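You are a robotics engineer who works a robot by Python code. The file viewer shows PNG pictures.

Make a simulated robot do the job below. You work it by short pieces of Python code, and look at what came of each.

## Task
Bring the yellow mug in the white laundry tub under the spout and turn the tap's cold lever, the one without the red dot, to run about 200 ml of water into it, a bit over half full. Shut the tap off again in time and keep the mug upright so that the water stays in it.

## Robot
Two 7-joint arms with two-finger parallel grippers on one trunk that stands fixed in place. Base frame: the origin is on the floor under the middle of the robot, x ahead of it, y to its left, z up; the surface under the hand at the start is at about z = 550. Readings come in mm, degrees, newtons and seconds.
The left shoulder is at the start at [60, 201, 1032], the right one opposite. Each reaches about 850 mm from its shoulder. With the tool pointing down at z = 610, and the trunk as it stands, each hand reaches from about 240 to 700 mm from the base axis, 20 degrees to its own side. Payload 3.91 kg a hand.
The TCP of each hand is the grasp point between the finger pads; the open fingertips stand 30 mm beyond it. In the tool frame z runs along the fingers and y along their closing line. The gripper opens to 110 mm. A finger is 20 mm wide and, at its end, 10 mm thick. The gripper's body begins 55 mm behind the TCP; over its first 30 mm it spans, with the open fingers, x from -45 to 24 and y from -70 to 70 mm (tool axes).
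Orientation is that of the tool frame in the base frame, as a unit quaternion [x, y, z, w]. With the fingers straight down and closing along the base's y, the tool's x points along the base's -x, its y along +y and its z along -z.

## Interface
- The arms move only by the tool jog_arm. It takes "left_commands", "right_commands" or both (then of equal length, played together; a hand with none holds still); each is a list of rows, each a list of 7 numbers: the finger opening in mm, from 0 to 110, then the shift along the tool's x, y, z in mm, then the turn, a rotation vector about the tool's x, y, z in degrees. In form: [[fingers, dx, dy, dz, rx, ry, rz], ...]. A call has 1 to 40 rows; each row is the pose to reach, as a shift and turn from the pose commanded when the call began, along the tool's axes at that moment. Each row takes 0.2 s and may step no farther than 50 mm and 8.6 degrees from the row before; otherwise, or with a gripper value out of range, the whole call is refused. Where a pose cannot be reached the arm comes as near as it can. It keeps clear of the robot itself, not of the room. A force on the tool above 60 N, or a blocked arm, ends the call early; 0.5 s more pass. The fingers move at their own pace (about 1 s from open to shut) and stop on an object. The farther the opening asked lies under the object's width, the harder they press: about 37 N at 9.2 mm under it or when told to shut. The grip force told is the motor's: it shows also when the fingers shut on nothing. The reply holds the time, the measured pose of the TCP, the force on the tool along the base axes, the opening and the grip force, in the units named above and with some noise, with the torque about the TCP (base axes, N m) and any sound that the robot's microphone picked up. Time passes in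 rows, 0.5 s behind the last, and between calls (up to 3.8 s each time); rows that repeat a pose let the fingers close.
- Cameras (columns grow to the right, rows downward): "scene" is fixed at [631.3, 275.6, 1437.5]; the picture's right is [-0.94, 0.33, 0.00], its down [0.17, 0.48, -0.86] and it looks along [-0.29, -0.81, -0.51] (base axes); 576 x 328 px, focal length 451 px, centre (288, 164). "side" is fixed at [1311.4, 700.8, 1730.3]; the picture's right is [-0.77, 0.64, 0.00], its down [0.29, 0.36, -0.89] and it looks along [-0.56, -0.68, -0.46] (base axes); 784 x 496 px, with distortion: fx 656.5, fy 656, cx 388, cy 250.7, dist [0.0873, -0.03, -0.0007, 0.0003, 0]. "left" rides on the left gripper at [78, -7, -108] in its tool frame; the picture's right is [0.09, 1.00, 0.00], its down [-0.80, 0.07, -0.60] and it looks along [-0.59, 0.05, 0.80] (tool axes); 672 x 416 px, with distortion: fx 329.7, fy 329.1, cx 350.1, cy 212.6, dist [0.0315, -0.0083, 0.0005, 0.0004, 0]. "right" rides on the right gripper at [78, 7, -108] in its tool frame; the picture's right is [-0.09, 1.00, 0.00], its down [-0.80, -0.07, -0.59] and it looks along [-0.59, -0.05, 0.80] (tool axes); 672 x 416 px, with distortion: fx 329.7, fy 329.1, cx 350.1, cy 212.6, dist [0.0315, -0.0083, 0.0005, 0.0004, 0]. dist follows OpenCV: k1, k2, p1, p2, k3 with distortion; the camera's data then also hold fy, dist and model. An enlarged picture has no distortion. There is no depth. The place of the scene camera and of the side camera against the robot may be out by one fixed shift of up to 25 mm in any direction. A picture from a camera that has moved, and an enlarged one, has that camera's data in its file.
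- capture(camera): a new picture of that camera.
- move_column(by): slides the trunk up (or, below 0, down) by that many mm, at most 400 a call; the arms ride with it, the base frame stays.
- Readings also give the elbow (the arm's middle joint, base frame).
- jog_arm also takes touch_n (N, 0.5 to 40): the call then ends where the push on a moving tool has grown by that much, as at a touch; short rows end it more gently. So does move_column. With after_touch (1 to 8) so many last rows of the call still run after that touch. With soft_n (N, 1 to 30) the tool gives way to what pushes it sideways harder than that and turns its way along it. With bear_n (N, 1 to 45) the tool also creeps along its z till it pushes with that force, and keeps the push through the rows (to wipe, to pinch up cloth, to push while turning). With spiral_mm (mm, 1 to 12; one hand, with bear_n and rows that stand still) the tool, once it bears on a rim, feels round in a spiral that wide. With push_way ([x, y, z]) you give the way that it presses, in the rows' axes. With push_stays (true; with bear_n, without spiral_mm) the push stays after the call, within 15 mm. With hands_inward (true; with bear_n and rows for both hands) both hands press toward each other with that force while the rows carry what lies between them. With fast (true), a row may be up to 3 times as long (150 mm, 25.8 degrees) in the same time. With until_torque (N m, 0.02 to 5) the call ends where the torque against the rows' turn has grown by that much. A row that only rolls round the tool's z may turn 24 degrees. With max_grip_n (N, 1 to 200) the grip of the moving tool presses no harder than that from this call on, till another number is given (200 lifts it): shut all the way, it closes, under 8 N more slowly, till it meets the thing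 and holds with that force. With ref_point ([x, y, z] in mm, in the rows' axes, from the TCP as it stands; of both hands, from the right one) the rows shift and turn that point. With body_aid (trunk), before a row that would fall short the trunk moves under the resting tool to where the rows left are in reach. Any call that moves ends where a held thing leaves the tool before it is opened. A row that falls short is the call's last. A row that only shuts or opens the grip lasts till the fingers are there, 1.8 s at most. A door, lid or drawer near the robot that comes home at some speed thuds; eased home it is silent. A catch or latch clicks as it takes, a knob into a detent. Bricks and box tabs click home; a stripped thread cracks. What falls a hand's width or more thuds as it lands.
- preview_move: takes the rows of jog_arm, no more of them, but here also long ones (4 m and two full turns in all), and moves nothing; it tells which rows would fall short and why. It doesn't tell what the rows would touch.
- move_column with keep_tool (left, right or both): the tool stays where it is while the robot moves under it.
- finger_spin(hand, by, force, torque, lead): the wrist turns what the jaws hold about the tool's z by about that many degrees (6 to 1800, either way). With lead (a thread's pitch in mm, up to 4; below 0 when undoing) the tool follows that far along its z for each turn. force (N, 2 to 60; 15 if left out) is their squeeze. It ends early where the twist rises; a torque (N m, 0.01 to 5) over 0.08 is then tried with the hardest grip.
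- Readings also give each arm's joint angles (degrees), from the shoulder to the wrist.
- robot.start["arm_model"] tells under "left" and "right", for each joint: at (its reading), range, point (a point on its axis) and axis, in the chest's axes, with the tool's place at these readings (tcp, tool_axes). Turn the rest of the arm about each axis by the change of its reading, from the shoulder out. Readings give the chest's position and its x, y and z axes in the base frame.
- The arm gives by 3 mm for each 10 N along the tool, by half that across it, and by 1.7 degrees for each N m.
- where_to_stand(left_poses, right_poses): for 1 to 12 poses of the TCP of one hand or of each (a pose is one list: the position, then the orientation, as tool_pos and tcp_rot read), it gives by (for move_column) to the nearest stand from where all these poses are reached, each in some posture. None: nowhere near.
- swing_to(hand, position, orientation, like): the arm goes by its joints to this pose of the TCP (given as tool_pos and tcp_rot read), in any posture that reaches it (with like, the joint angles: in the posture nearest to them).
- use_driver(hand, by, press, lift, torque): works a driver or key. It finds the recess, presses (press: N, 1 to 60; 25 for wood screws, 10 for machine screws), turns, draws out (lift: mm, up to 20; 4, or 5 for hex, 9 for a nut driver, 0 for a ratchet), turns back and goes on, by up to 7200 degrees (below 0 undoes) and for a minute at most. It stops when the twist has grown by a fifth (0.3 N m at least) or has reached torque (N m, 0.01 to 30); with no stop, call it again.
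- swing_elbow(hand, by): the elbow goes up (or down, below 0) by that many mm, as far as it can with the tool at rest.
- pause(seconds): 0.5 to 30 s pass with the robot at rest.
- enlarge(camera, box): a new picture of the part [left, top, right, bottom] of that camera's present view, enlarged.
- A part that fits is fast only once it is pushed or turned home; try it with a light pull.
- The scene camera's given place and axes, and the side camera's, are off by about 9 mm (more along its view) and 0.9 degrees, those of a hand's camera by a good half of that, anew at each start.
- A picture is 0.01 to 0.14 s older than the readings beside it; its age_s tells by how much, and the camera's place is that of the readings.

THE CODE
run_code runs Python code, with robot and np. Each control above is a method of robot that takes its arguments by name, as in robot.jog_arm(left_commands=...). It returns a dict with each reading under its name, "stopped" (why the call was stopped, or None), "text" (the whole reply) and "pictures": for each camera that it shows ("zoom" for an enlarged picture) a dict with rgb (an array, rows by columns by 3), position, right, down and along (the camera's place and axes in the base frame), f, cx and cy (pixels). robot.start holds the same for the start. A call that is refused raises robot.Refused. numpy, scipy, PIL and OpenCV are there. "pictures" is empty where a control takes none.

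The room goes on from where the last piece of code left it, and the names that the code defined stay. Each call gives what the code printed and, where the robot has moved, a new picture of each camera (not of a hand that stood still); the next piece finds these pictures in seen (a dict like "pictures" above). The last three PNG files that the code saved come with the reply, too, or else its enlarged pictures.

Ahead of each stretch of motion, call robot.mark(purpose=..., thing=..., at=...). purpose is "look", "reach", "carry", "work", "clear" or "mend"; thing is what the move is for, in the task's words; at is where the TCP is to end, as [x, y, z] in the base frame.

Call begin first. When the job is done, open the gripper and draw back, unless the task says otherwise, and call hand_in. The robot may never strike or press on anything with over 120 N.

Request:
begin()

```text
The code runs in /workdir/runs/start0.
time: 0.0
left_tool_pos: [376.4, -9.4, 1156.2]
left_tcp_rot: [0.001, 1.0, -0.001, -0.001]
left_wrist_force: [-0.7, 0.9, -0.2]
left_moment: [-0.01, 0.02, -0.02]
left_grip_width: 109.9
left_grip_force: 0.0
left_joint angles: [-47.9, 24.3, -4.9, 78.6, -12.5, 91.0, 44.5]
left_elbow: [152.0, 212.1, 1355.0]
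right_tool_pos: [331.4, -377.8, 1197.9]
right_tcp_rot: [0.0, 1.0, 0.0, -0.001]
right_wrist_force: [-1.5, -0.8, -0.2]
right_moment: [0.02, -0.02, 0.01]
right_grip_width: 110.0
right_grip_force: 0.0
right_joint angles: [30.1, -5.7, 19.4, 81.7, -18.1, 99.4, -14.3]
right_elbow: [33.9, -300.0, 1350.2]
trunk travel left (down, up): [-476.0, 114.0]
chest position: [0.9, 0.9, 1032.7]
chest axes: [[1.0, 0.0, -0.0011], [0.0, 1.0, 0.0008], [0.0011, -0.0008, 1.0]]
at 0 s; pictures: scene, right, left, side
```

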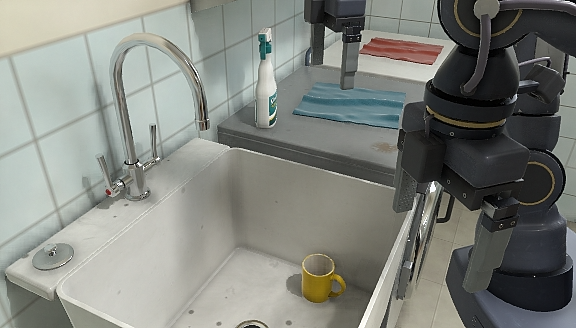

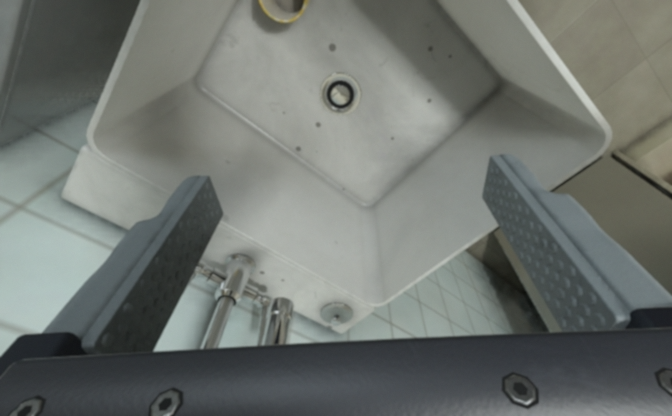

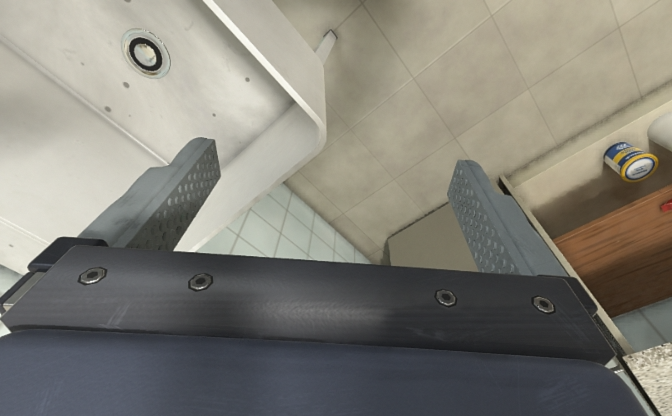

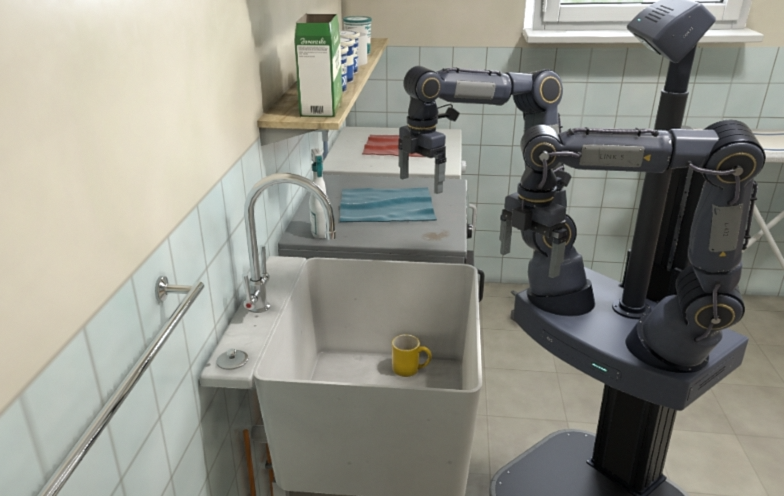

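```python
from PIL import Image
import json
S=robot.start
print(S.keys())
for k,v in S['pictures'].items():
    print(k,{a:b for a,b in v.items() if a!='rgb'})
print(S['arm_model'])
z1=robot.enlarge(camera='scene',box=[70,110,190,220])
z2=robot.enlarge(camera='side',box=[215,225,315,325])
z3=robot.enlarge(camera='right',box=[180,240,320,350])
for z in (z1,z2,z3):
    p=z['pictures']['zoom']; print({a:b for a,b in p.items() if a!='rgb'},p['rgb'].shape)
```

```text
dict_keys(['stopped', 'text', 'time', 'left_tool_pos', 'left_tcp_rot', 'left_wrist_force', 'left_moment', 'left_grip_width', 'left_grip_force', 'left_joint angles', 'left_elbow', 'right_tool_pos', 'right_tcp_rot', 'right_wrist_force', 'right_moment', 'right_grip_width', 'right_grip_force', 'right_joint angles', 'right_elbow', 'trunk travel left (down, up)', 'chest position', 'chest axes', 'pictures', 'arm_model'])
scene {'position': array([ 631.3,  275.6, 1437.5]), 'right': array([-0.9437,  0.3309,  0.    ]), 'down': array([ 0.1674,  0.4775, -0.8625]), 'along': array([-0.2854, -0.8139, -0.506 ]), 'f': 450.6, 'cx': 288.0, 'cy': 164.0, 'age_s': 0.018}
right {'position': array([ 252.3, -369.6, 1306.6]), 'right': array([8.740e-02, 9.962e-01, 7.000e-04]), 'down': array([ 0.8021, -0.0708,  0.5929]), 'along': array([ 0.5907, -0.0512, -0.8053]), 'f': 329.7, 'cx': 350.1, 'cy': 212.6, 'fy': 329.1, 'dist': array([ 0.0315, -0.0083,  0.0005,  0.0004,  0.    ]), 'model': 'radial', 'age_s': 0.019}
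left {'position': array([ 300.3,  -16.6, 1265.7]), 'right': array([-8.760e-02,  9.961e-01,  6.000e-04]), 'down': array([0.8017, 0.0702, 0.5935]), 'along': array([ 0.5912,  0.0524, -0.8048]), 'f': 329.7, 'cx': 350.1, 'cy': 212.6, 'fy': 329.1, 'dist': array([ 0.0315, -0.0083,  0.0005,  0.0004,  0.    ]), 'model': 'radial', 'age_s': 0.029}
side {'position': array([1311.4,  700.8, 1730.3]), 'right': array([-0.7713,  0.6365,  0.    ]), 'down': array([ 0.2941,  0.3564, -0.8868]), 'along': array([-0.5644, -0.684 , -0.4621]), 'f': 656.5, 'cx': 388.0, 'cy': 250.7, 'fy': 656.0, 'dist': array([ 0.0873, -0.03  , -0.0007,  0.0003,  0.    ]), 'model': 'radial', 'age_s': 0.04}
{'left': {'at': [-47.88, 24.35, -4.91, 78.64, -12.47, 91.03, 44.47], 'range': [[-129.0, 129.0], [-84.0, 118.0], [-147.0, 147.0], [2.0, 152.0], [-164.0, 164.0], [-115.0, 115.0], [-172.0, 172.0]], 'point': [[59.0, 146.9, -151.0], [58.8, 202.2, 0.1], [86.7, 204.9, 97.6], [151.9, 211.0, 324.9], [223.1, 141.1, 326.9], [374.5, -7.5, 331.0], [374.6, -7.6, 261.0]], 'axis': [[-0.0011, 0.3437, 0.9391], [0.742, 0.6298, -0.2296], [-0.2754, -0.0259, -0.961], [0.687, 0.6939, -0.2156], [-0.7135, 0.7004, -0.0194], [0.7005, 0.7137, 0.0003], [-0.0013, 0.0008, 1.0]], 'slides': [False, False, False, False, False, False, False], 'tcp': [374.8, -7.7, 126.0], 'tool_axes': [[-1.0, 0.0, -0.0013], [0.0, 1.0, -0.0008], [0.0013, -0.0008, -1.0]]}, 'right': {'at': [30.06, -5.75, 19.42, 81.75, -18.06, 99.36, -14.28], 'range': [[-129.0, 129.0], [-84.0, 118.0], [-147.0, 147.0], [2.0, 152.0], [-164.0, 164.0], [-115.0, 115.0], [-172.0, 172.0]], 'point': [[59.0, -145.5, -150.8], [58.8, -200.6, 0.5], [49.9, -230.3, 97.0], [29.1, -299.7, 322.2], [124.6, -324.0, 338.6], [327.4, -375.7, 373.4], [327.5, -375.8, 303.4]], 'axis': [[0.0011, 0.3422, -0.9397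], [0.5006, 0.8133, 0.2967], [-0.0878, -0.2933, 0.952], [0.1857, 0.9341, 0.3049], [0.956, -0.2436, 0.1639], [0.2471, 0.969, -0.001], [0.0009, -0.0013, -1.0]], 'slides': [False, False, False, False, False, False, False], 'tcp': [327.6, -376.0, 168.4], 'tool_axes': [[-1.0, 0.0003, -0.0009], [0.0003, 1.0, -0.0013], [0.0009, -0.0013, -1.0]]}}
{'position': array([ 631.3,  275.6, 1437.5]), 'right': array([-0.9437,  0.3309,  0.    ]), 'down': array([ 0.1674,  0.4775, -0.8625]), 'along': array([-0.2854, -0.8139, -0.506 ]), 'f': 1343.6, 'cx': 759.1, 'cy': 161.0, 'age_s': 0.018} (328, 576, 3)
{'position': array([1311.4,  700.8, 1730.3]), 'right': array([-0.7713,  0.6365,  0.    ]), 'down': array([ 0.2941,  0.3564, -0.8868]), 'along': array([-0.5644, -0.684 , -0.4621]), 'f': 3294.6, 'cx': 1006.5, 'cy': 128.6, 'age_s': 0.04} (501, 784, 3)
{'position': array([ 252.3, -369.6, 1306.6]), 'right': array([8.740e-02, 9.962e-01, 7.000e-04]), 'down': array([ 0.8021, -0.0708,  0.5929]), 'along': array([ 0.5907, -0.0512, -0.8053]), 'f': 1251.4, 'cx': 713.1, 'cy': -103.4, 'age_s': 0.019} (416, 672, 3)
at 0 s; pictures: 002_zoom.png, 003_zoom.png, 004_zoom.png
```

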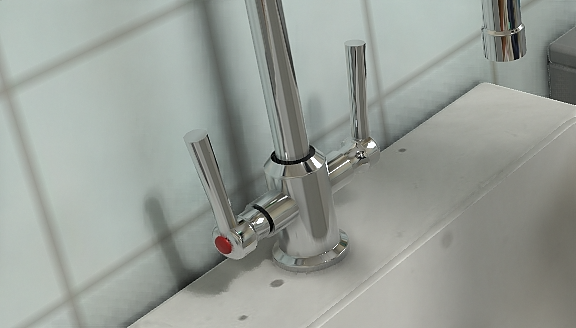

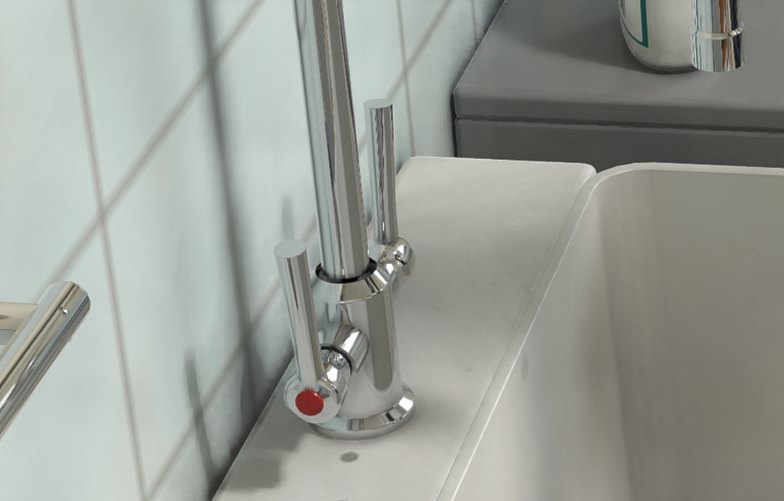

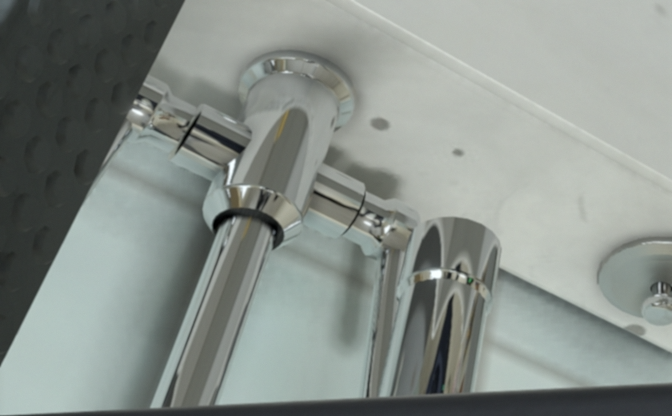

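```python
import cv2
from scipy.spatial.transform import Rotation as R
from scipy.optimize import least_squares
np.set_printoptions(precision=2,suppress=True,linewidth=150)
def zoom(cam,box):
    return robot.enlarge(camera=cam,box=box)['pictures']['zoom']
def axes(p):
    M=np.array([p['right'],p['down'],p['along']],float)
    u,s,vt=np.linalg.svd(M); return u@vt
def Kof(p): return np.array([[p['f'],0,p['cx']],[0,p.get('fy',p['f']),p['cy']],[0,0,1.]])
def ray(p,uv):
    d=p.get('dist',None)
    if d is None: d=np.zeros(5)
    n=cv2.undistortPoints(np.array([[uv]],float),Kof(p),np.array(d,float))[0,0]
    v=axes(p).T@np.array([n[0],n[1],1.]); return np.array(p['position'],float),v/np.linalg.norm(v)
def proj(p,X):
    X=np.atleast_2d(np.array(X,float)); c=(X-p['position'])@axes(p).T
    d=p.get('dist',None)
    if d is None: d=np.zeros(5)
    return cv2.projectPoints(c,np.zeros(3),np.zeros(3),Kof(p),np.array(d,float))[0][:,0]
def tri(*obs):
    A=np.zeros((3,3));b=np.zeros(3);rs=[ray(p,uv) for p,uv in obs]
    for o,d in rs:
        P=np.eye(3)-np.outer(d,d);A+=P;b+=P@o
    X=np.linalg.solve(A,b)
    return X,np.array([np.linalg.norm(np.cross(X-o,d)) for o,d in rs])
def onz(p,uv,z):
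    o,d=ray(p,uv); return o+d*(z-o[2])/d[2]
P0=S['pictures']
Zs,Zd,Zr=[z['pictures']['zoom'] for z in (z1,z2,z3)]
Ms=zoom('scene',[280,245,370,310]);Md=zoom('side',[370,325,450,385]);Mr=zoom('right',[230,0,380,120])
```

```text
at 0 s; pictures: 005_zoom.png, 006_zoom.png, 007_zoom.png
```

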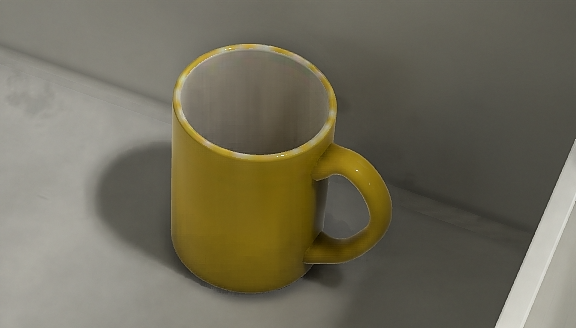

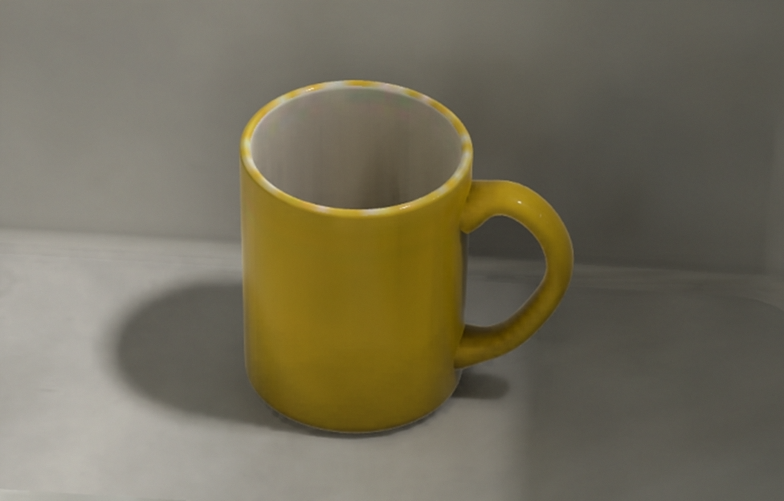

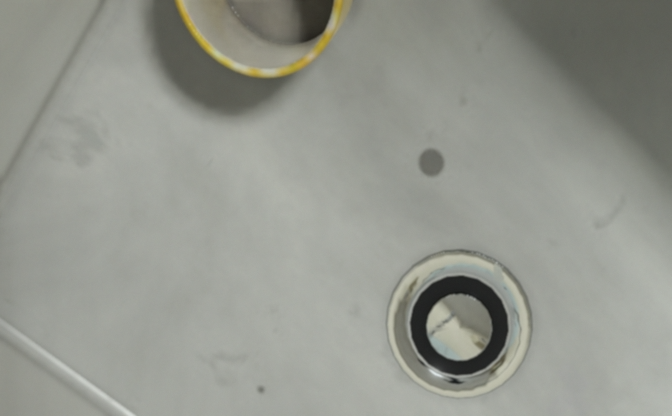

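```python
Ds=zoom('scene',[170,260,310,328]);Dl=zoom('left',[60,10,280,140]);Dr=zoom('right',[270,30,470,160])
```

```text
at 0 s; pictures: 008_zoom.png, 009_zoom.png, 010_zoom.png
```

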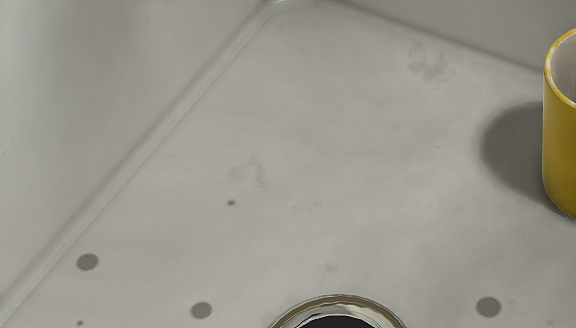

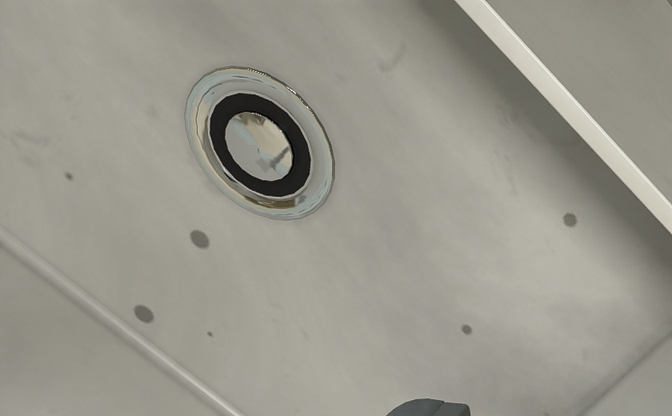

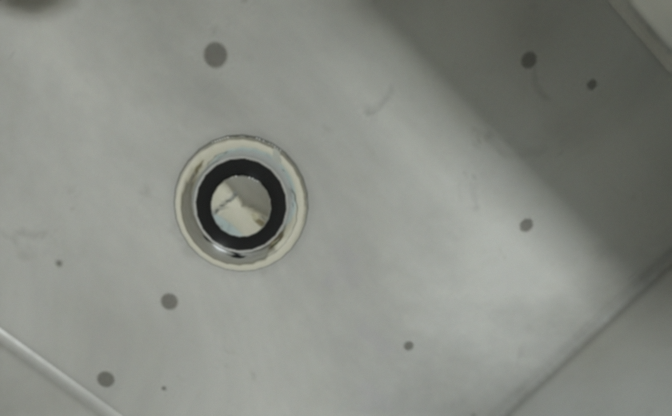

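```python
Ps=zoom('scene',[0,180,180,300]);Pd=zoom('side',[180,290,320,400]);Pr=zoom('right',[220,240,390,345])
```

```text
at 0 s; pictures: 011_zoom.png, 012_zoom.png, 013_zoom.png
```

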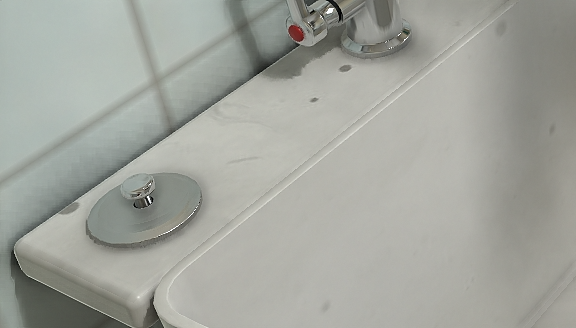

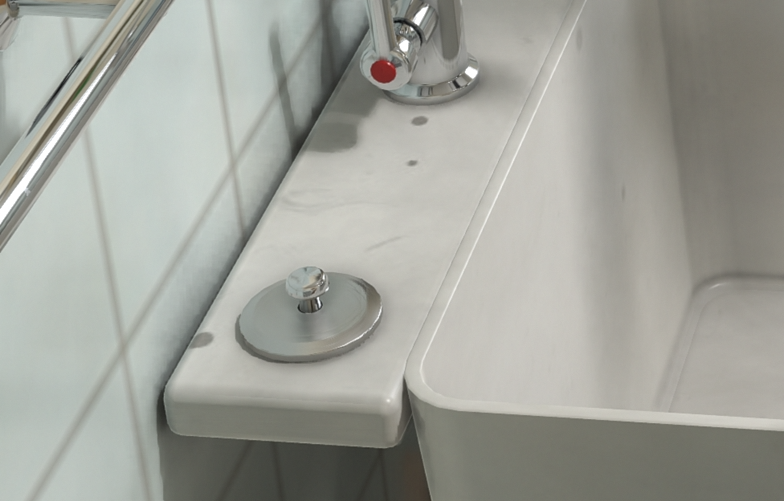

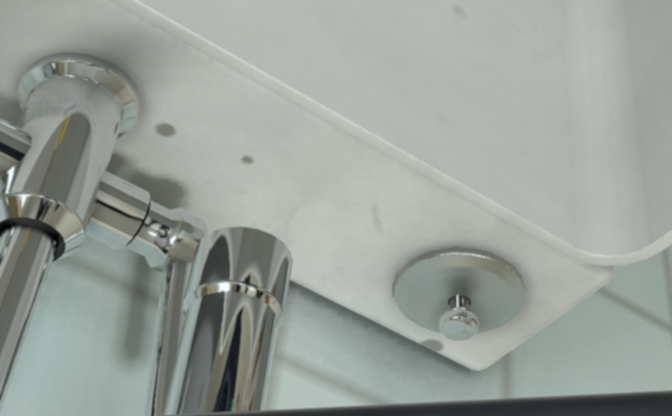

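```python
Gs=zoom('scene',[280,10,400,100]);Gd=zoom('side',[370,115,480,200]);Gd2=zoom('side',[480,195,590,285])
```

```text
at 0 s; pictures: 014_zoom.png, 015_zoom.png, 016_zoom.png
```

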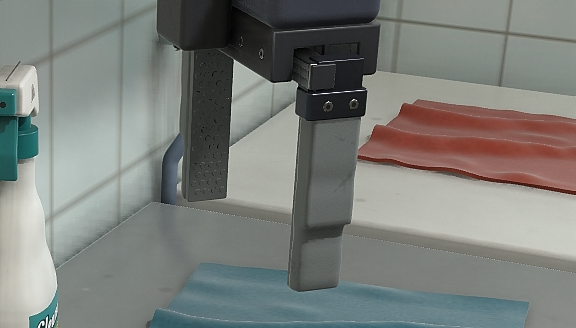

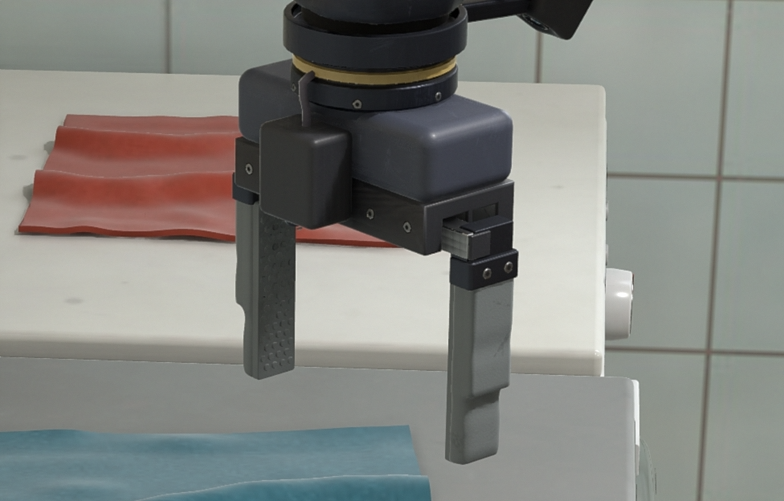

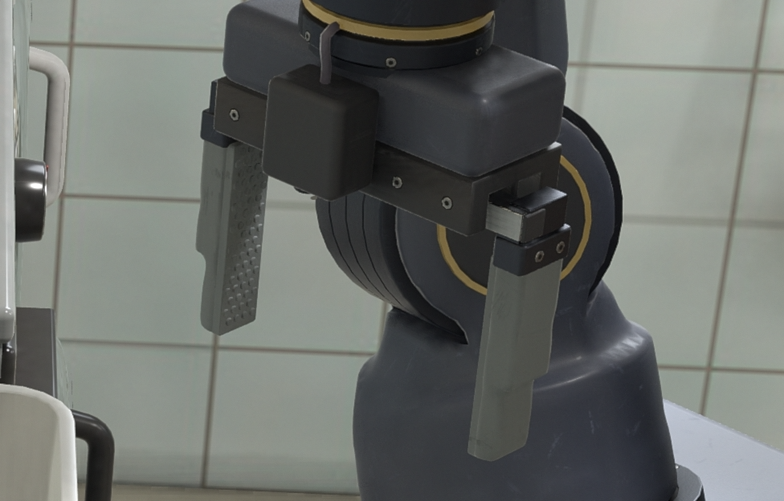

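```python
Gs2=zoom('scene',[370,170,540,300]);Fr=zoom('right',[160,130,540,260]);Fl=zoom('left',[150,110,520,240])
```

```text
at 0 s; pictures: 017_zoom.png, 018_zoom.png, 019_zoom.png
```

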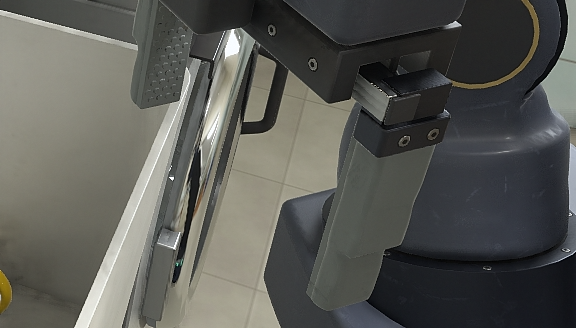

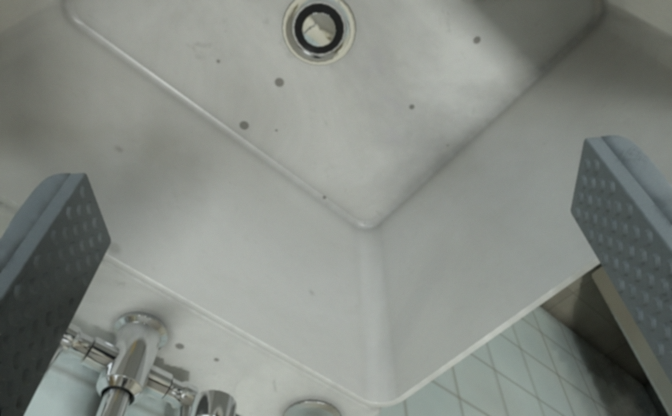

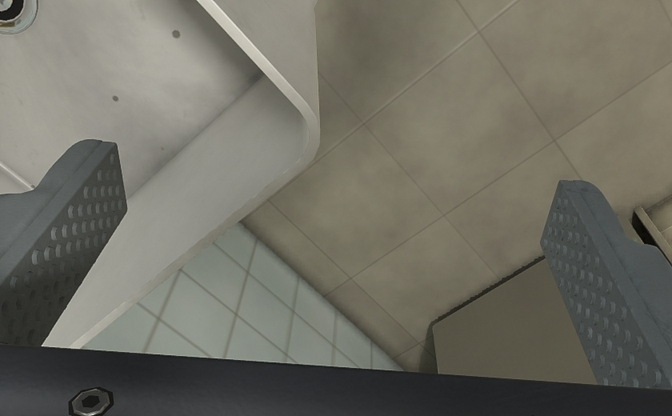

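```python
def toolpt(r,h,v): return np.array(r[h+'_tool_pos'])+R.from_quat(r[h+'_tcp_rot']).apply(v)
cams=['scene','side','left','right']
def corr(p,c):
    A=axes(p); q=dict(p); q['position']=np.array(p['position'])+A.T@c[:3]
    A2=R.from_rotvec(np.radians(c[3:])).as_matrix()@A
    q['right'],q['down'],q['along']=A2; return q
known=[('side',Gd,(480,459),toolpt(S,'right',[0,65,30])),('side',Gd,(277,374),toolpt(S,'right',[0,-55,30])),
('scene',Gs,(318,289),toolpt(S,'right',[0,65,30])),('scene',Gs,(207,200),toolpt(S,'right',[0,-55,30])),
('side',Gd2,(508,453),toolpt(S,'left',[0,65,30])),('side',Gd2,(238,327),toolpt(S,'left',[0,-55,30])),
('scene',Gs2,(346,304),toolpt(S,'left',[0,65,30])),('scene',Gs2,(160,104),toolpt(S,'left',[0,-55,30])),
('right',Fr,(85,174),toolpt(S,'right',[10,-55,30])),('right',Fr,(111,241),toolpt(S,'right',[-10,-55,30])),
('right',Fr,(585,138),toolpt(S,'right',[10,55,30])),('right',Fr,(571,210),toolpt(S,'right',[-10,55,30])),
('left',Fl,(116,142),toolpt(S,'left',[10,-55,30])),('left',Fl,(128,209),toolpt(S,'left',[-10,-55,30])),
('left',Fl,(560,180),toolpt(S,'left',[10,55,30])),('left',Fl,(540,244),toolpt(S,'left',[-10,55,30]))]
for c,p,uv,X in known: print(c,uv,proj(p,X))
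pts={'s1':[('scene',Zs,(277,283.5)),('side',Zd,(349.5,457)),('right',Zr,(380,124))],
's2':[('scene',Zs,(243.5,317.5)),('side',Pd,(412,163)),('right',Zr,(458,152.5))],
's3':[('scene',Ps,(68,208.5)),('side',Pd,(202,340)),('right',Pr,(431,346))],
'plug':[('scene',Ps,(137,184)),('side',Pd,(306,279)),('right',Pr,(459,326))],
'f1':[('scene',Ds,(87.5,262)),('left',Dl,(144,314)),('right',Dr,(106,379.5))],
'f2':[('scene',Ds,(201.5,310.5)),('left',Dl,(200,239)),('right',Dr,(169,301.5))],
'f3':[('scene',Ds,(231,202.5)),('left',Dl,(68.5,176)),('right',Dr,(59,263))],
'f4':[('scene',Ds,(80,323)),('left',Dl,(210,334)),('right',Dr,(164,388))],
'f5':[('scene',Ds,(488,307)),('right',Dr,(215.5,55))],
'f6':[('left',Dl,(570,219.5)),('right',Dr,(526,225))],
'f7':[('left',Dl,(466.5,329)),('right',Dr,(408.5,345.5))],
'drain':[('left',Dl,(259,145)),('right',Dr,(241,204))],
'red':[('scene',Zs,(223.5,245)),('side',Zd,(309.5,402.5))],
'hottop':[('scene',Zs,(195,135)),('side',Zd,(290,248))],
'coldtop':[('scene',Zs,(355,43)),('side',Zd,(378,103))],
'mug':[('scene',Ms,(255,101.5)),('side',Md,(356.5,148))],
}
def BA(known,pts):
    names=list(pts); X0=np.array([tri(*[(p,uv) for c,p,uv in pts[n]])[0] for n in names])
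    def res(x):
        C={c:x[6*i:6*i+6] for i,c in enumerate(cams)}; sh=x[24:27]; X=x[27:].reshape(-1,3); r=[]
        for c in cams:
            if c in('scene','side'):
                r+=list((C[c][:3]-axes(P0[c])@sh)/np.array([5,5,8]))+list(C[c][3:]/0.55)
            else: r+=list(C[c][:3]/3.)+list(C[c][3:]/0.33)
        r+=list(sh/12)
        def e(c,p,uv,Xp,s):
            q=corr(p,C[c]); d=(Xp-q['position'])@q['along']
            return list((proj(q,Xp)[0]-uv)*d/q['f']/s)
        for c,p,uv,Xk in known: r+=e(c,p,uv,Xk,1.0)
        for n,Xp in zip(names,X):
            for c,p,uv in pts[n]: r+=e(c,p,uv,Xp,0.6)
        return np.array(r)
    o=least_squares(res,np.r_[np.zeros(27),X0.ravel()])
    C={c:o.x[6*i:6*i+6] for i,c in enumerate(cams)}
    print('cost',o.cost,len(o.fun),np.abs(o.fun).max()); print(C,o.x[24:27])
    return C,dict(zip(names,o.x[27:].reshape(-1,3)))
C,XX=BA(known,pts)
for n in XX: print(n,XX[n])
```

```text
side (480, 459) [[459.47 411.59]]
side (277, 374) [[257.82 327.04]]
scene (318, 289) [[305.51 330.09]]
scene (207, 200) [[198.55 240.53]]
side (508, 453) [[487.92 400.61]]
side (238, 327) [[221.95 276.49]]
scene (346, 304) [[332.14 320.53]]
scene (160, 104) [[153.99 126.88]]
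right (85, 174) [[120.71 154.73]]
right (111, 241) [[142.1  216.99]]
right (585, 138) [[542.44 121.01]]
right (571, 210) [[533.71 187.9 ]]
left (116, 142) [[145.65 141.55]]
left (128, 209) [[154.97 211.8 ]]
left (560, 180) [[582.12 177.18]]
left (540, 244) [[560.04 242.33]]
cost 49.79703191671836 139 7.032724382836772
{'scene': array([-2.48,  6.77, 13.89,  0.76, -0.15,  0.87]), 'side': array([-2.37, -6.55, -1.18, -0.46,  0.19,  0.14]), 'left': array([ 6.99, -0.22,  1.51, -0.04,  0.28,  0.14]), 'right': array([-2.47, -6.52, 21.1 , -0.28, -0.75,  0.27])} [-0.1  -4.48 -2.43]
s1 [ 695.02 -565.05  856.26]
s2 [ 718.16 -531.35  856.26]
s3 [ 872.67 -460.36  855.77]
plug [ 823.87 -440.39  879.96]
f1 [ 596.46 -517.99  544.58]
f2 [ 539.7  -462.4   544.45]
f3 [ 505.94 -536.23  544.48]
f4 [ 607.1  -475.42  544.63]
f5 [ 381.88 -411.85  545.4 ]
f6 [ 504.03 -209.3   546.89]
f7 [ 586.51 -290.33  546.42]
drain [ 474.67 -404.26  547.3 ]
red [ 721.45 -546.88  906.67]
hottop [ 723.04 -545.89  992.12]
coldtop [ 616.05 -652.43  991.71]
mug [ 283.59 -477.36  642.51]
at 0 s; pictures: none, as the robot has not moved
```

```python
def BA(known,pts,verbose=True):
    names=list(pts); X0=np.array([tri(*[(p,uv) for c,p,uv in pts[n]])[0] for n in names])
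    def res(x,lab=None):
        C={c:x[6*i:6*i+6] for i,c in enumerate(cams)}; sh=x[24:27]; X=x[27:].reshape(-1,3); r=[]
        for c in cams:
            if c in('scene','side'):
                r+=list((C[c][:3]-axes(P0[c])@sh)/np.array([6,6,12]))+list(C[c][3:]/0.6)
            else: r+=list(C[c][:3]/np.array([6,6,15.]))+list(C[c][3:]/0.5)
        r+=list(sh/12)
        def e(c,p,uv,Xp,s,n=''):
            q=corr(p,C[c]); d=(Xp-q['position'])@q['along']
            v=(proj(q,Xp)[0]-uv)*d/q['f']
            if lab and np.linalg.norm(v)>0.6: print(n,c,uv,v)
            return list(v/s)
        for c,p,uv,Xk in known: r+=e(c,p,uv,Xk,1.0)
        for n,Xp in zip(names,X):
            for c,p,uv in pts[n]: r+=e(c,p,uv,Xp,0.5,n)
        return np.array(r)
    o=least_squares(res,np.r_[np.zeros(27),X0.ravel()])
    C={c:o.x[6*i:6*i+6] for i,c in enumerate(cams)}
    res(o.x,verbose)
    print('cost',o.cost,len(o.fun),np.abs(o.fun).max()); print(C,o.x[24:27])
    return C,dict(zip(names,o.x[27:].reshape(-1,3)))
C,XX=BA(known,pts)
for n in XX: print(n,XX[n])
```

```text
side (480, 459) [-0.49  0.55]
 scene (318, 289) [-0.86  0.07]
 scene (207, 200) [ 0.17 -0.61]
 side (238, 327) [ 0.86 -0.46]
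 scene (160, 104) [0.83 0.03]
 right (85, 174) [ 0.23 -0.69]
 right (571, 210) [-0.53  0.53]
 left (128, 209) [0.15 0.71]
s3 side (202, 340) [-0.59 -0.2 ]
cost 16.664727253512847 139 1.8760280641886566
{'scene': array([-0.62,  8.06, 15.77,  0.67, -0.02,  0.93]), 'side': array([ 0.54, -4.59,  2.87, -0.54,  0.28,  0.19]), 'left': array([ 7.21, -0.5 ,  2.05,  0.03,  0.29,  0.23]), 'right': array([-3.11, -6.96, 23.16, -0.18, -0.94,  0.32])} [-2.08 -3.21 -4.  ]
s1 [ 694.63 -562.71  857.58]
s2 [ 717.62 -529.16  857.52]
s3 [ 871.47 -458.15  856.93]
plug [ 822.81 -438.43  880.96]
f1 [ 596.42 -515.23  548.83]
f2 [ 539.93 -460.15  548.54]
f3 [ 506.48 -533.47  548.8 ]
f4 [ 606.95 -472.95  548.76]
f5 [ 383.03 -410.34  549.49]
f6 [ 504.49 -208.74  549.61]
f7 [ 586.53 -289.19  549.71]
drain [ 475.41 -402.71  550.68]
red [ 721.   -544.63  907.82]
hottop [ 722.61 -543.68  992.88]
coldtop [ 616.28 -649.88  992.76]
mug [ 285.25 -475.41  646.02]
at 0 s; pictures: none, as the robot has not moved
```

```python
cs=lambda p:corr(p,C['scene']); cd=lambda p:corr(p,C['side']); cl=lambda p:corr(p,C['left']); cr=lambda p:corr(p,C['right'])
Ss=zoom('scene',[90,25,230,140]);Sd=zoom('side',[235,165,350,250])
Cs=zoom('scene',[115,115,195,175])
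```

```text
at 0 s; pictures: 020_zoom.png, 021_zoom.png, 022_zoom.png
```

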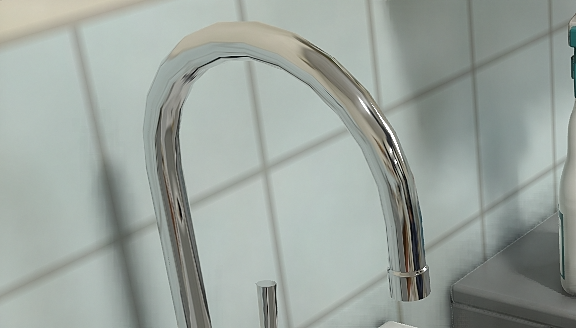

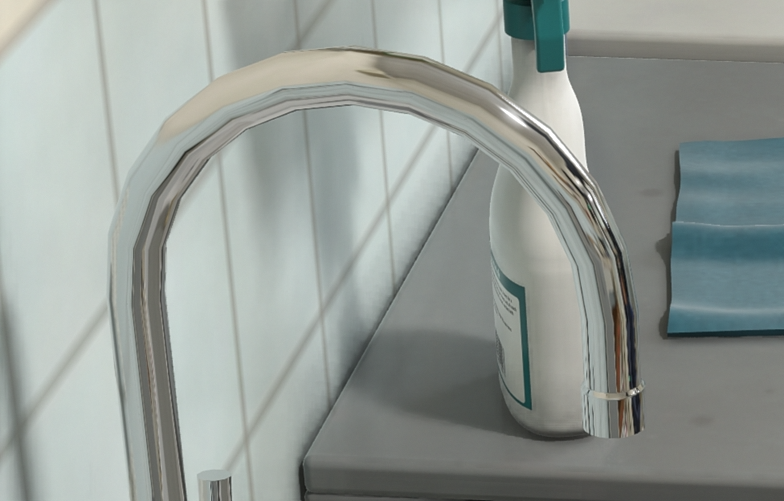

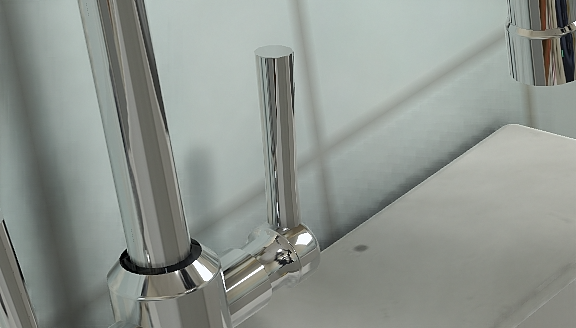

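```python
print('spout tip',tri((cs(Ss),(410,291)),(cd(Sd),(613,426)),(cr(Zr),(458,243))))
print('spout ring',tri((cs(Ss),(408.5,268)),(cd(Sd),(613.5,386)),(cr(Zr),(446,296))))
print('arc top',tri((cs(Ss),(240,40)),(cd(Sd),(350,77))))
print('body top',tri((cs(Zs),(292,154)),(cd(Zd),(346,269)),(cr(Zr),(249,232))))
print('base',onz(cd(Zd),(362,411),858),onz(cs(Zs),(310,249),858),onz(cr(Zr),(297,96),858))
for nm,uv in dict(a=(88,143),b=(378,306),c=(612,137),d=(140,0),e=(512,0),f=(61,196),g=(345,335)).items():
    print(nm,onz(cr(P0['right']),uv,857))
for nm,uv in dict(a=(196,84),b=(369,207),c=(501,85),d=(238,0),e=(437,0)).items():
    print('floor',nm,onz(cr(P0['right']),uv,550))
for nm,uv in dict(a=(308,259),b=(478,265),c=(482,391),d=(253,378)).items():
    print('side',nm,onz(cd(P0['side']),uv,857))
# mug
for p,uvs in ((cd(Md),[(240,150),(473,150),(356,80),(356,217)]),(cs(Ms),[(173,100),(337,103),(255,44),(255,160)]),(cr(Mr),[(176,0),(205,51),(262,78),(320,54),(347,0)])):
    Q=np.array([onz(p,uv,646) for uv in uvs]); print(Q,np.linalg.norm(Q-XX['mug'],axis=1))
print('inner',np.linalg.norm(onz(cd(Md),(250,150),646)-onz(cd(Md),(463,150),646)))
print('bottom front',onz(cd(Md),(352,433),550),onz(cs(Ms),(245,292),550))
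print('handle outer',tri((cs(Ms),(381,205)),(cd(Md),(560,260))))
print('lever dia',40/cs(Cs)['f']*((XX['coldtop']-cs(Cs)['position'])@cs(Cs)['along']))
```

```text
spout tip (array([ 535.  , -462.38, 1062.1 ]), array([1.19, 0.94, 1.09]))
spout ring (array([ 534.46, -462.34, 1078.99]), array([0.31, 0.5 , 0.37]))
arc top (array([ 611.65, -517.67, 1211.09]), array([0.18, 0.18]))
body top (array([ 669.99, -595.72,  940.04]), array([0.18, 0.11, 0.1 ]))
base [ 669.04 -595.96  858.  ] [ 670.48 -598.65  858.  ] [ 672.17 -597.28  858.  ]
a [ 425.91 -737.92  857.  ]
b [ 809.91 -352.75  857.  ]
c [472.92 -26.19 857.  ]
d [ 272.03 -595.15  857.  ]
e [ 301.21 -196.33  857.  ]
f [ 505.54 -822.91  857.  ]
g [ 902.65 -427.27  857.  ]
floor a [ 432.23 -705.69  550.  ]
floor b [ 781.39 -352.2   550.  ]
floor c [483.85 -58.06 550.  ]
floor d [ 292.13 -576.05  550.  ]
floor e [ 319.24 -207.87  550.  ]
side a [ 431.4  -739.38  857.  ]
side b [  79.82 -406.75  857.  ]
side c [473.38 -18.2  857.  ]
side d [ 818.38 -354.7   857.  ]
[[ 316.85 -499.46  646.  ]
 [ 255.22 -449.32  646.  ]
 [ 258.81 -506.46  646.  ]
 [ 311.37 -445.06  646.  ]] [39.71 39.78 40.78 40.05]
[[ 322.56 -488.78  646.  ]
 [ 247.91 -462.35  646.  ]
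 [ 269.93 -513.1   646.  ]
 [ 299.87 -439.66  646.  ]] [39.63 39.56 40.69 38.62]
[[ 289.86 -516.37  646.  ]
 [ 311.   -507.47  646.  ]
 [ 324.07 -482.69  646.  ]
 [ 316.27 -453.34  646.  ]
 [ 295.72 -437.35  646.  ]] [41.22 41.12 39.5  38.07 39.47]
inner 72.62523378777969
bottom front [ 306.36 -451.11  550.  ] [ 297.59 -445.84  550.  ]
handle outer (array([ 236.83, -426.12,  606.82]), array([2.22, 2.22]))
lever dia 15.684490532528816
at 0 s; pictures: none, as the robot has not moved
```

```python
Wr=zoom('right',[80,0,320,150]); Wd=zoom('side',[350,50,600,200]); Ws=zoom('scene',[210,130,450,328])
```

```text
at 0 s; pictures: 023_zoom.png, 024_zoom.png, 025_zoom.png
```

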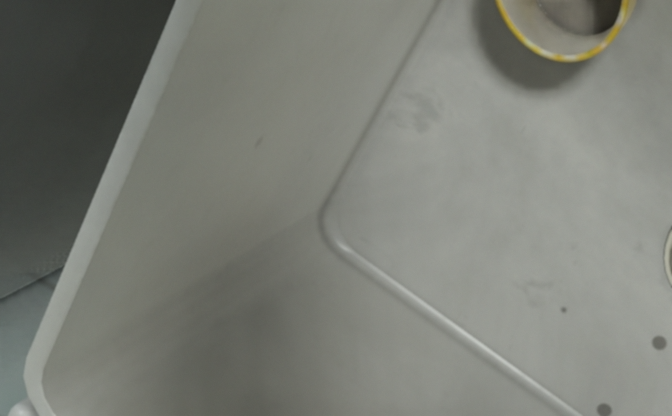

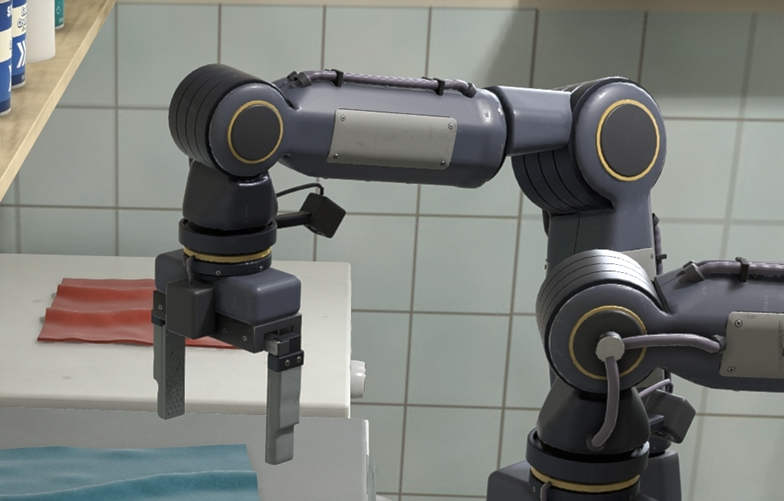

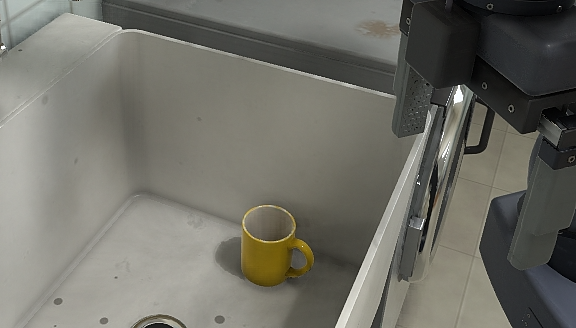

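```python
T0=np.array([669.7,-596.5,0]);U=np.array([-1,1,0])/2**.5;W=np.array([1,1,0])/2**.5;Z=np.array([0,0,1.])
def uw(X): X=np.array(X)-T0; return np.stack([X@U,X@W,X@Z],-1)
for uv in [(441,0),(380,110),(325,205)]: print('foot',uw(onz(cr(Wr),uv,552)))
for uv in [(198,0),(120,190),(45,370)]: print('rim in',uw(onz(cr(Wr),uv,857)))
for uv in [(150,36),(390,99)]: print('rim in s',uw(onz(cs(Ws),uv,857)))
for uv in [(335,328),(418,145)]: print('front rim in s',uw(onz(cs(Ws),uv,857)))
print('mug',uw(XX['mug']),'drain',uw(XX['drain']),'cold',uw(XX['coldtop']),'hot',uw(XX['hottop']),'red',uw(XX['red']), uw([534.5,-462.3,0]))
print('drain r',[uw(onz(cr(Dr),uv,550)) for uv in [(174,203),(309,203),(241,134),(241,271)]])
R0=R.from_quat([0,1,0,0])
def ori(yaw,tilt,roll=0):  # tool heading azimuth yaw; tilt from straight down toward heading
    return R.from_euler('z',yaw,degrees=True)*R.from_euler('y',-tilt,degrees=True)*R0*R.from_euler('z',roll,degrees=True)
from scipy.spatial.transform import Slerp,RotationSpline
from scipy.interpolate import PchipInterpolator
def rows_from(p0,r0,poses):
    return [[float(g)]+list(map(float,r0.inv().apply(np.array(p)-p0)))+list(map(float,(r0.inv()*r).as_rotvec(degrees=True))) for g,p,r in poses]
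def path(keys,n,ease=True):
    # keys: (s, grip, pos, (yaw,tilt))
    s=np.array([k[0] for k in keys],float); V=np.array([[k[1],*k[2],*k[3]] for k in keys],float)
    f=PchipInterpolator(s,V); t=np.arange(1,n+1)/n
    if ease: t=0.45*t+0.55*(3*t**2-2*t**3)
    return [(v[0],v[1:4],ori(*v[4:])) for v in f(s[0]+t*(s[-1]-s[0]))]
def steps(p0,r0,poses):
    P=[p0]+[p for g,p,r in poses];Q=[r0]+[r for g,p,r in poses]
    return max(np.linalg.norm(P[i+1]-P[i]) for i in range(len(poses))),max(np.degrees((Q[i].inv()*Q[i+1]).magnitude()) for i in range(len(poses)))
pR=np.array(S['right_tool_pos']);rR=R.from_quat(S['right_tcp_rot'])
rows=rows_from(pR,rR,[(110,[295,-440,760],ori(-95,12)),(110,[285,-476,618],ori(-95,12))])
print(robot.preview_move(right_commands=rows))
rows=rows_from(pR,rR,[(110,[295,-440,760],ori(-95,12)),(110,[285,-476,618],ori(-95,12)),(110,[534,-462,618],ori(-45,12)),(110,[500,-480,760],ori(-45,20)),(110,[540,-610,960],ori(-25,55)),(110,[616,-650,975],ori(-25,55))])
print(robot.preview_move(right_commands=rows))
```

```text
foot [ 283.21 -251.72  552.  ]
foot [ 196.52 -251.17  552.  ]
foot [ 111.3  -251.94  552.  ]
rim in [ 290.03 -273.22  857.  ]
rim in [ 199.51 -271.76  857.  ]
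rim in [  92.26 -270.43  857.  ]
rim in s [ 113.16 -270.65  857.  ]
rim in s [ 487.37 -271.57  857.  ]
front rim in s [540.61 119.39 857.  ]
front rim in s [ 544.82 -188.23  857.  ]
mug [ 357.47 -186.22  646.02] drain [274.42  -0.35 550.68] cold [  0.03 -75.52 992.76] hot [ -0.07  74.77 992.88] red [  0.4   72.95 907.82] [190.49  -0.71   0.  ]
drain r [array([245.43, -35.18, 550.  ]), array([304.91,  34.16, 550.  ]), array([308.86, -29.06, 550.  ]), array([238.9 ,  29.23, 550.  ])]
{'stopped': None, 'text': 'every row is in reach', 'every row is in reach': '', 'pictures': {}}
{'stopped': None, 'text': 'every row is in reach', 'every row is in reach': '', 'pictures': {}}
at 0 s; pictures: scene, side
```

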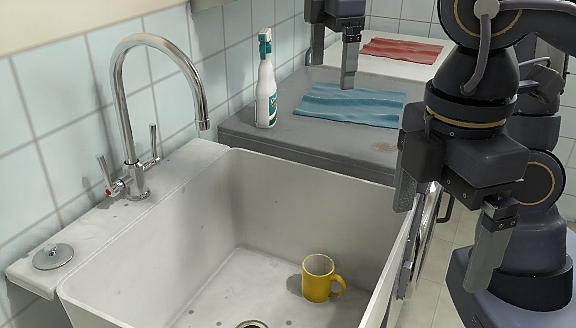

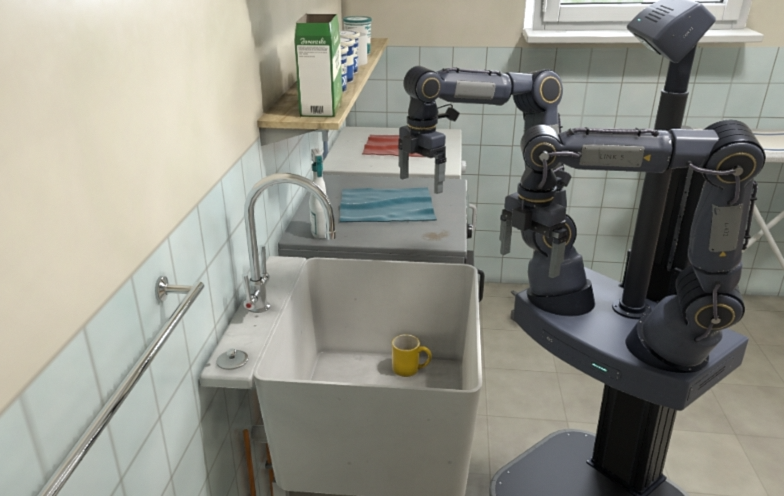

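```python
def show(r,h='right'):
    print(r['stopped'],'t',r['time'],{k:v for k,v in r.items() if k.startswith(h) or k.startswith('chest p') or 'sound' in k})
cmd=[pR,rR]
def go(poses,**kw):
    print('steps',steps(cmd[0],cmd[1],poses))
    r=robot.jog_arm(right_commands=rows_from(cmd[0],cmd[1],poses),**kw)
    if r['stopped']: cmd[:]=[np.array(r['right_tool_pos']),R.from_quat(r['right_tcp_rot'])]
    else: cmd[:]=[np.array(poses[-1][1]),poses[-1][2]]
    show(r); return r
robot.mark(purpose='reach',thing='yellow mug',at=[285,-476,618])
r1=go(path([(0,110,pR,(0,0)),(1,104,[287,-453,726],(-95,12))],16))
print(r1['text'])
```

```text
steps (np.float64(38.11414478621449), np.float64(7.604666487404884))
None t 4.1 {'right_tool_pos': [287.5, -452.0, 726.1], 'right_tcp_rot': [0.734, 0.671, -0.078, 0.07], 'right_wrist_force': [-0.5, 0.1, 0.4], 'right_moment': [0.0, 0.02, 0.0], 'right_grip_width': 103.1, 'right_grip_force': 0.1, 'right_joint angles': [17.7, 44.2, -33.5, 119.9, -78.0, 2.7, 133.9], 'right_elbow': [281.9, -349.1, 1236.4], "right joints allow a turn about the tool's z of": [280.0, -360.0], 'chest position': [1.3, 0.7, 1032.7]}
time: 4.1
left_tool_pos: [376.1, -9.4, 1156.1]
left_tcp_rot: [0.001, 1.0, 0.0, -0.001]
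left_wrist_force: [0.9, 0.5, -0.7]
left_moment: [0.01, -0.02, -0.04]
left_grip_width: 109.9
left_grip_force: 0.1
left_joint angles: [-47.9, 24.3, -4.9, 78.8, -12.5, 91.1, 44.6]
left_elbow: [152.2, 212.0, 1356.1]
right_tool_pos: [287.5, -452.0, 726.1]
right_tcp_rot: [0.734, 0.671, -0.078, 0.07]
right_wrist_force: [-0.5, 0.1, 0.4]
right_moment: [0.0, 0.02, 0.0]
right_grip_width: 103.1
right_grip_force: 0.1
right_joint angles: [17.7, 44.2, -33.5, 119.9, -78.0, 2.7, 133.9]
right_elbow: [281.9, -349.1, 1236.4]
right joints allow a turn about the tool's z of: [280.0, -360.0]
trunk travel left (down, up): [-476.0, 114.0]
chest position: [1.3, 0.7, 1032.7]
chest axes: [[1.0, 0.0001, -0.0016], [-0.0001, 1.0, 0.001], [0.0016, -0.001, 1.0]]
at 4 s; pictures: scene, right, side
```

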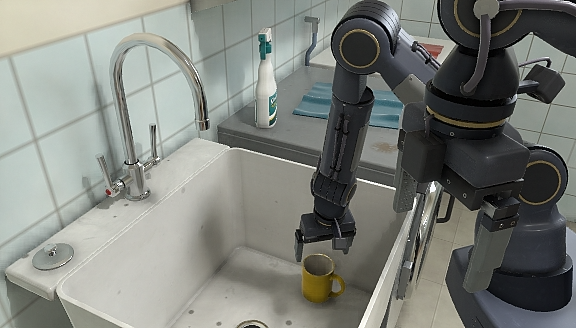

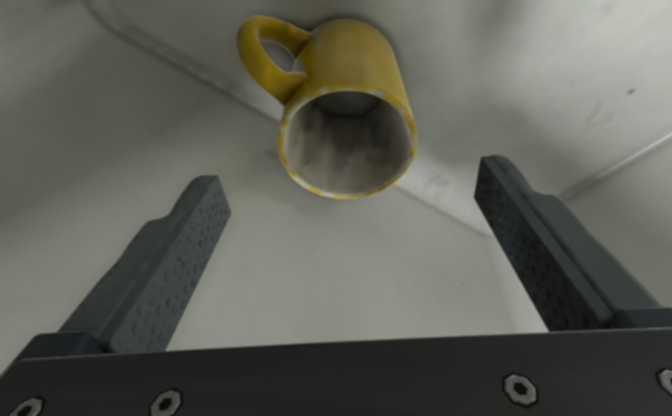

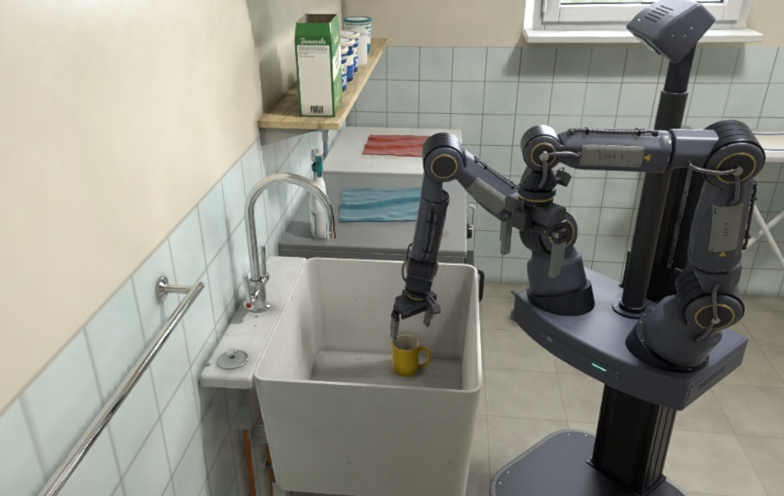

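```python
M1=zoom('right',[220,5,440,210])
def circ(c,r,n=36):
    a=np.linspace(0,2*np.pi,n,endpoint=False); return np.array(c)+r*np.c_[np.cos(a),np.sin(a),0*a]
def overlay(p,sets,name,sc=2):
    im=cv2.resize(np.ascontiguousarray(p['rgb']),None,fx=sc,fy=sc,interpolation=cv2.INTER_CUBIC)
    for X,col in sets:
        for uv in proj(p,X):
            cv2.circle(im,(int(round(uv[0]*sc)),int(round(uv[1]*sc))),2,col,-1)
    Image.fromarray(im).save(name)
m=XX['mug']
overlay(cr(M1),[(circ(m,39.8),(255,0,0)),(circ(m,36.3),(0,0,255)),(circ([m[0],m[1],556],36.3),(0,255,0)),(circ([m[0],m[1],550],39.8),(255,0,255))],'o.png')
```

```text
at 4 s; pictures: o.png
```

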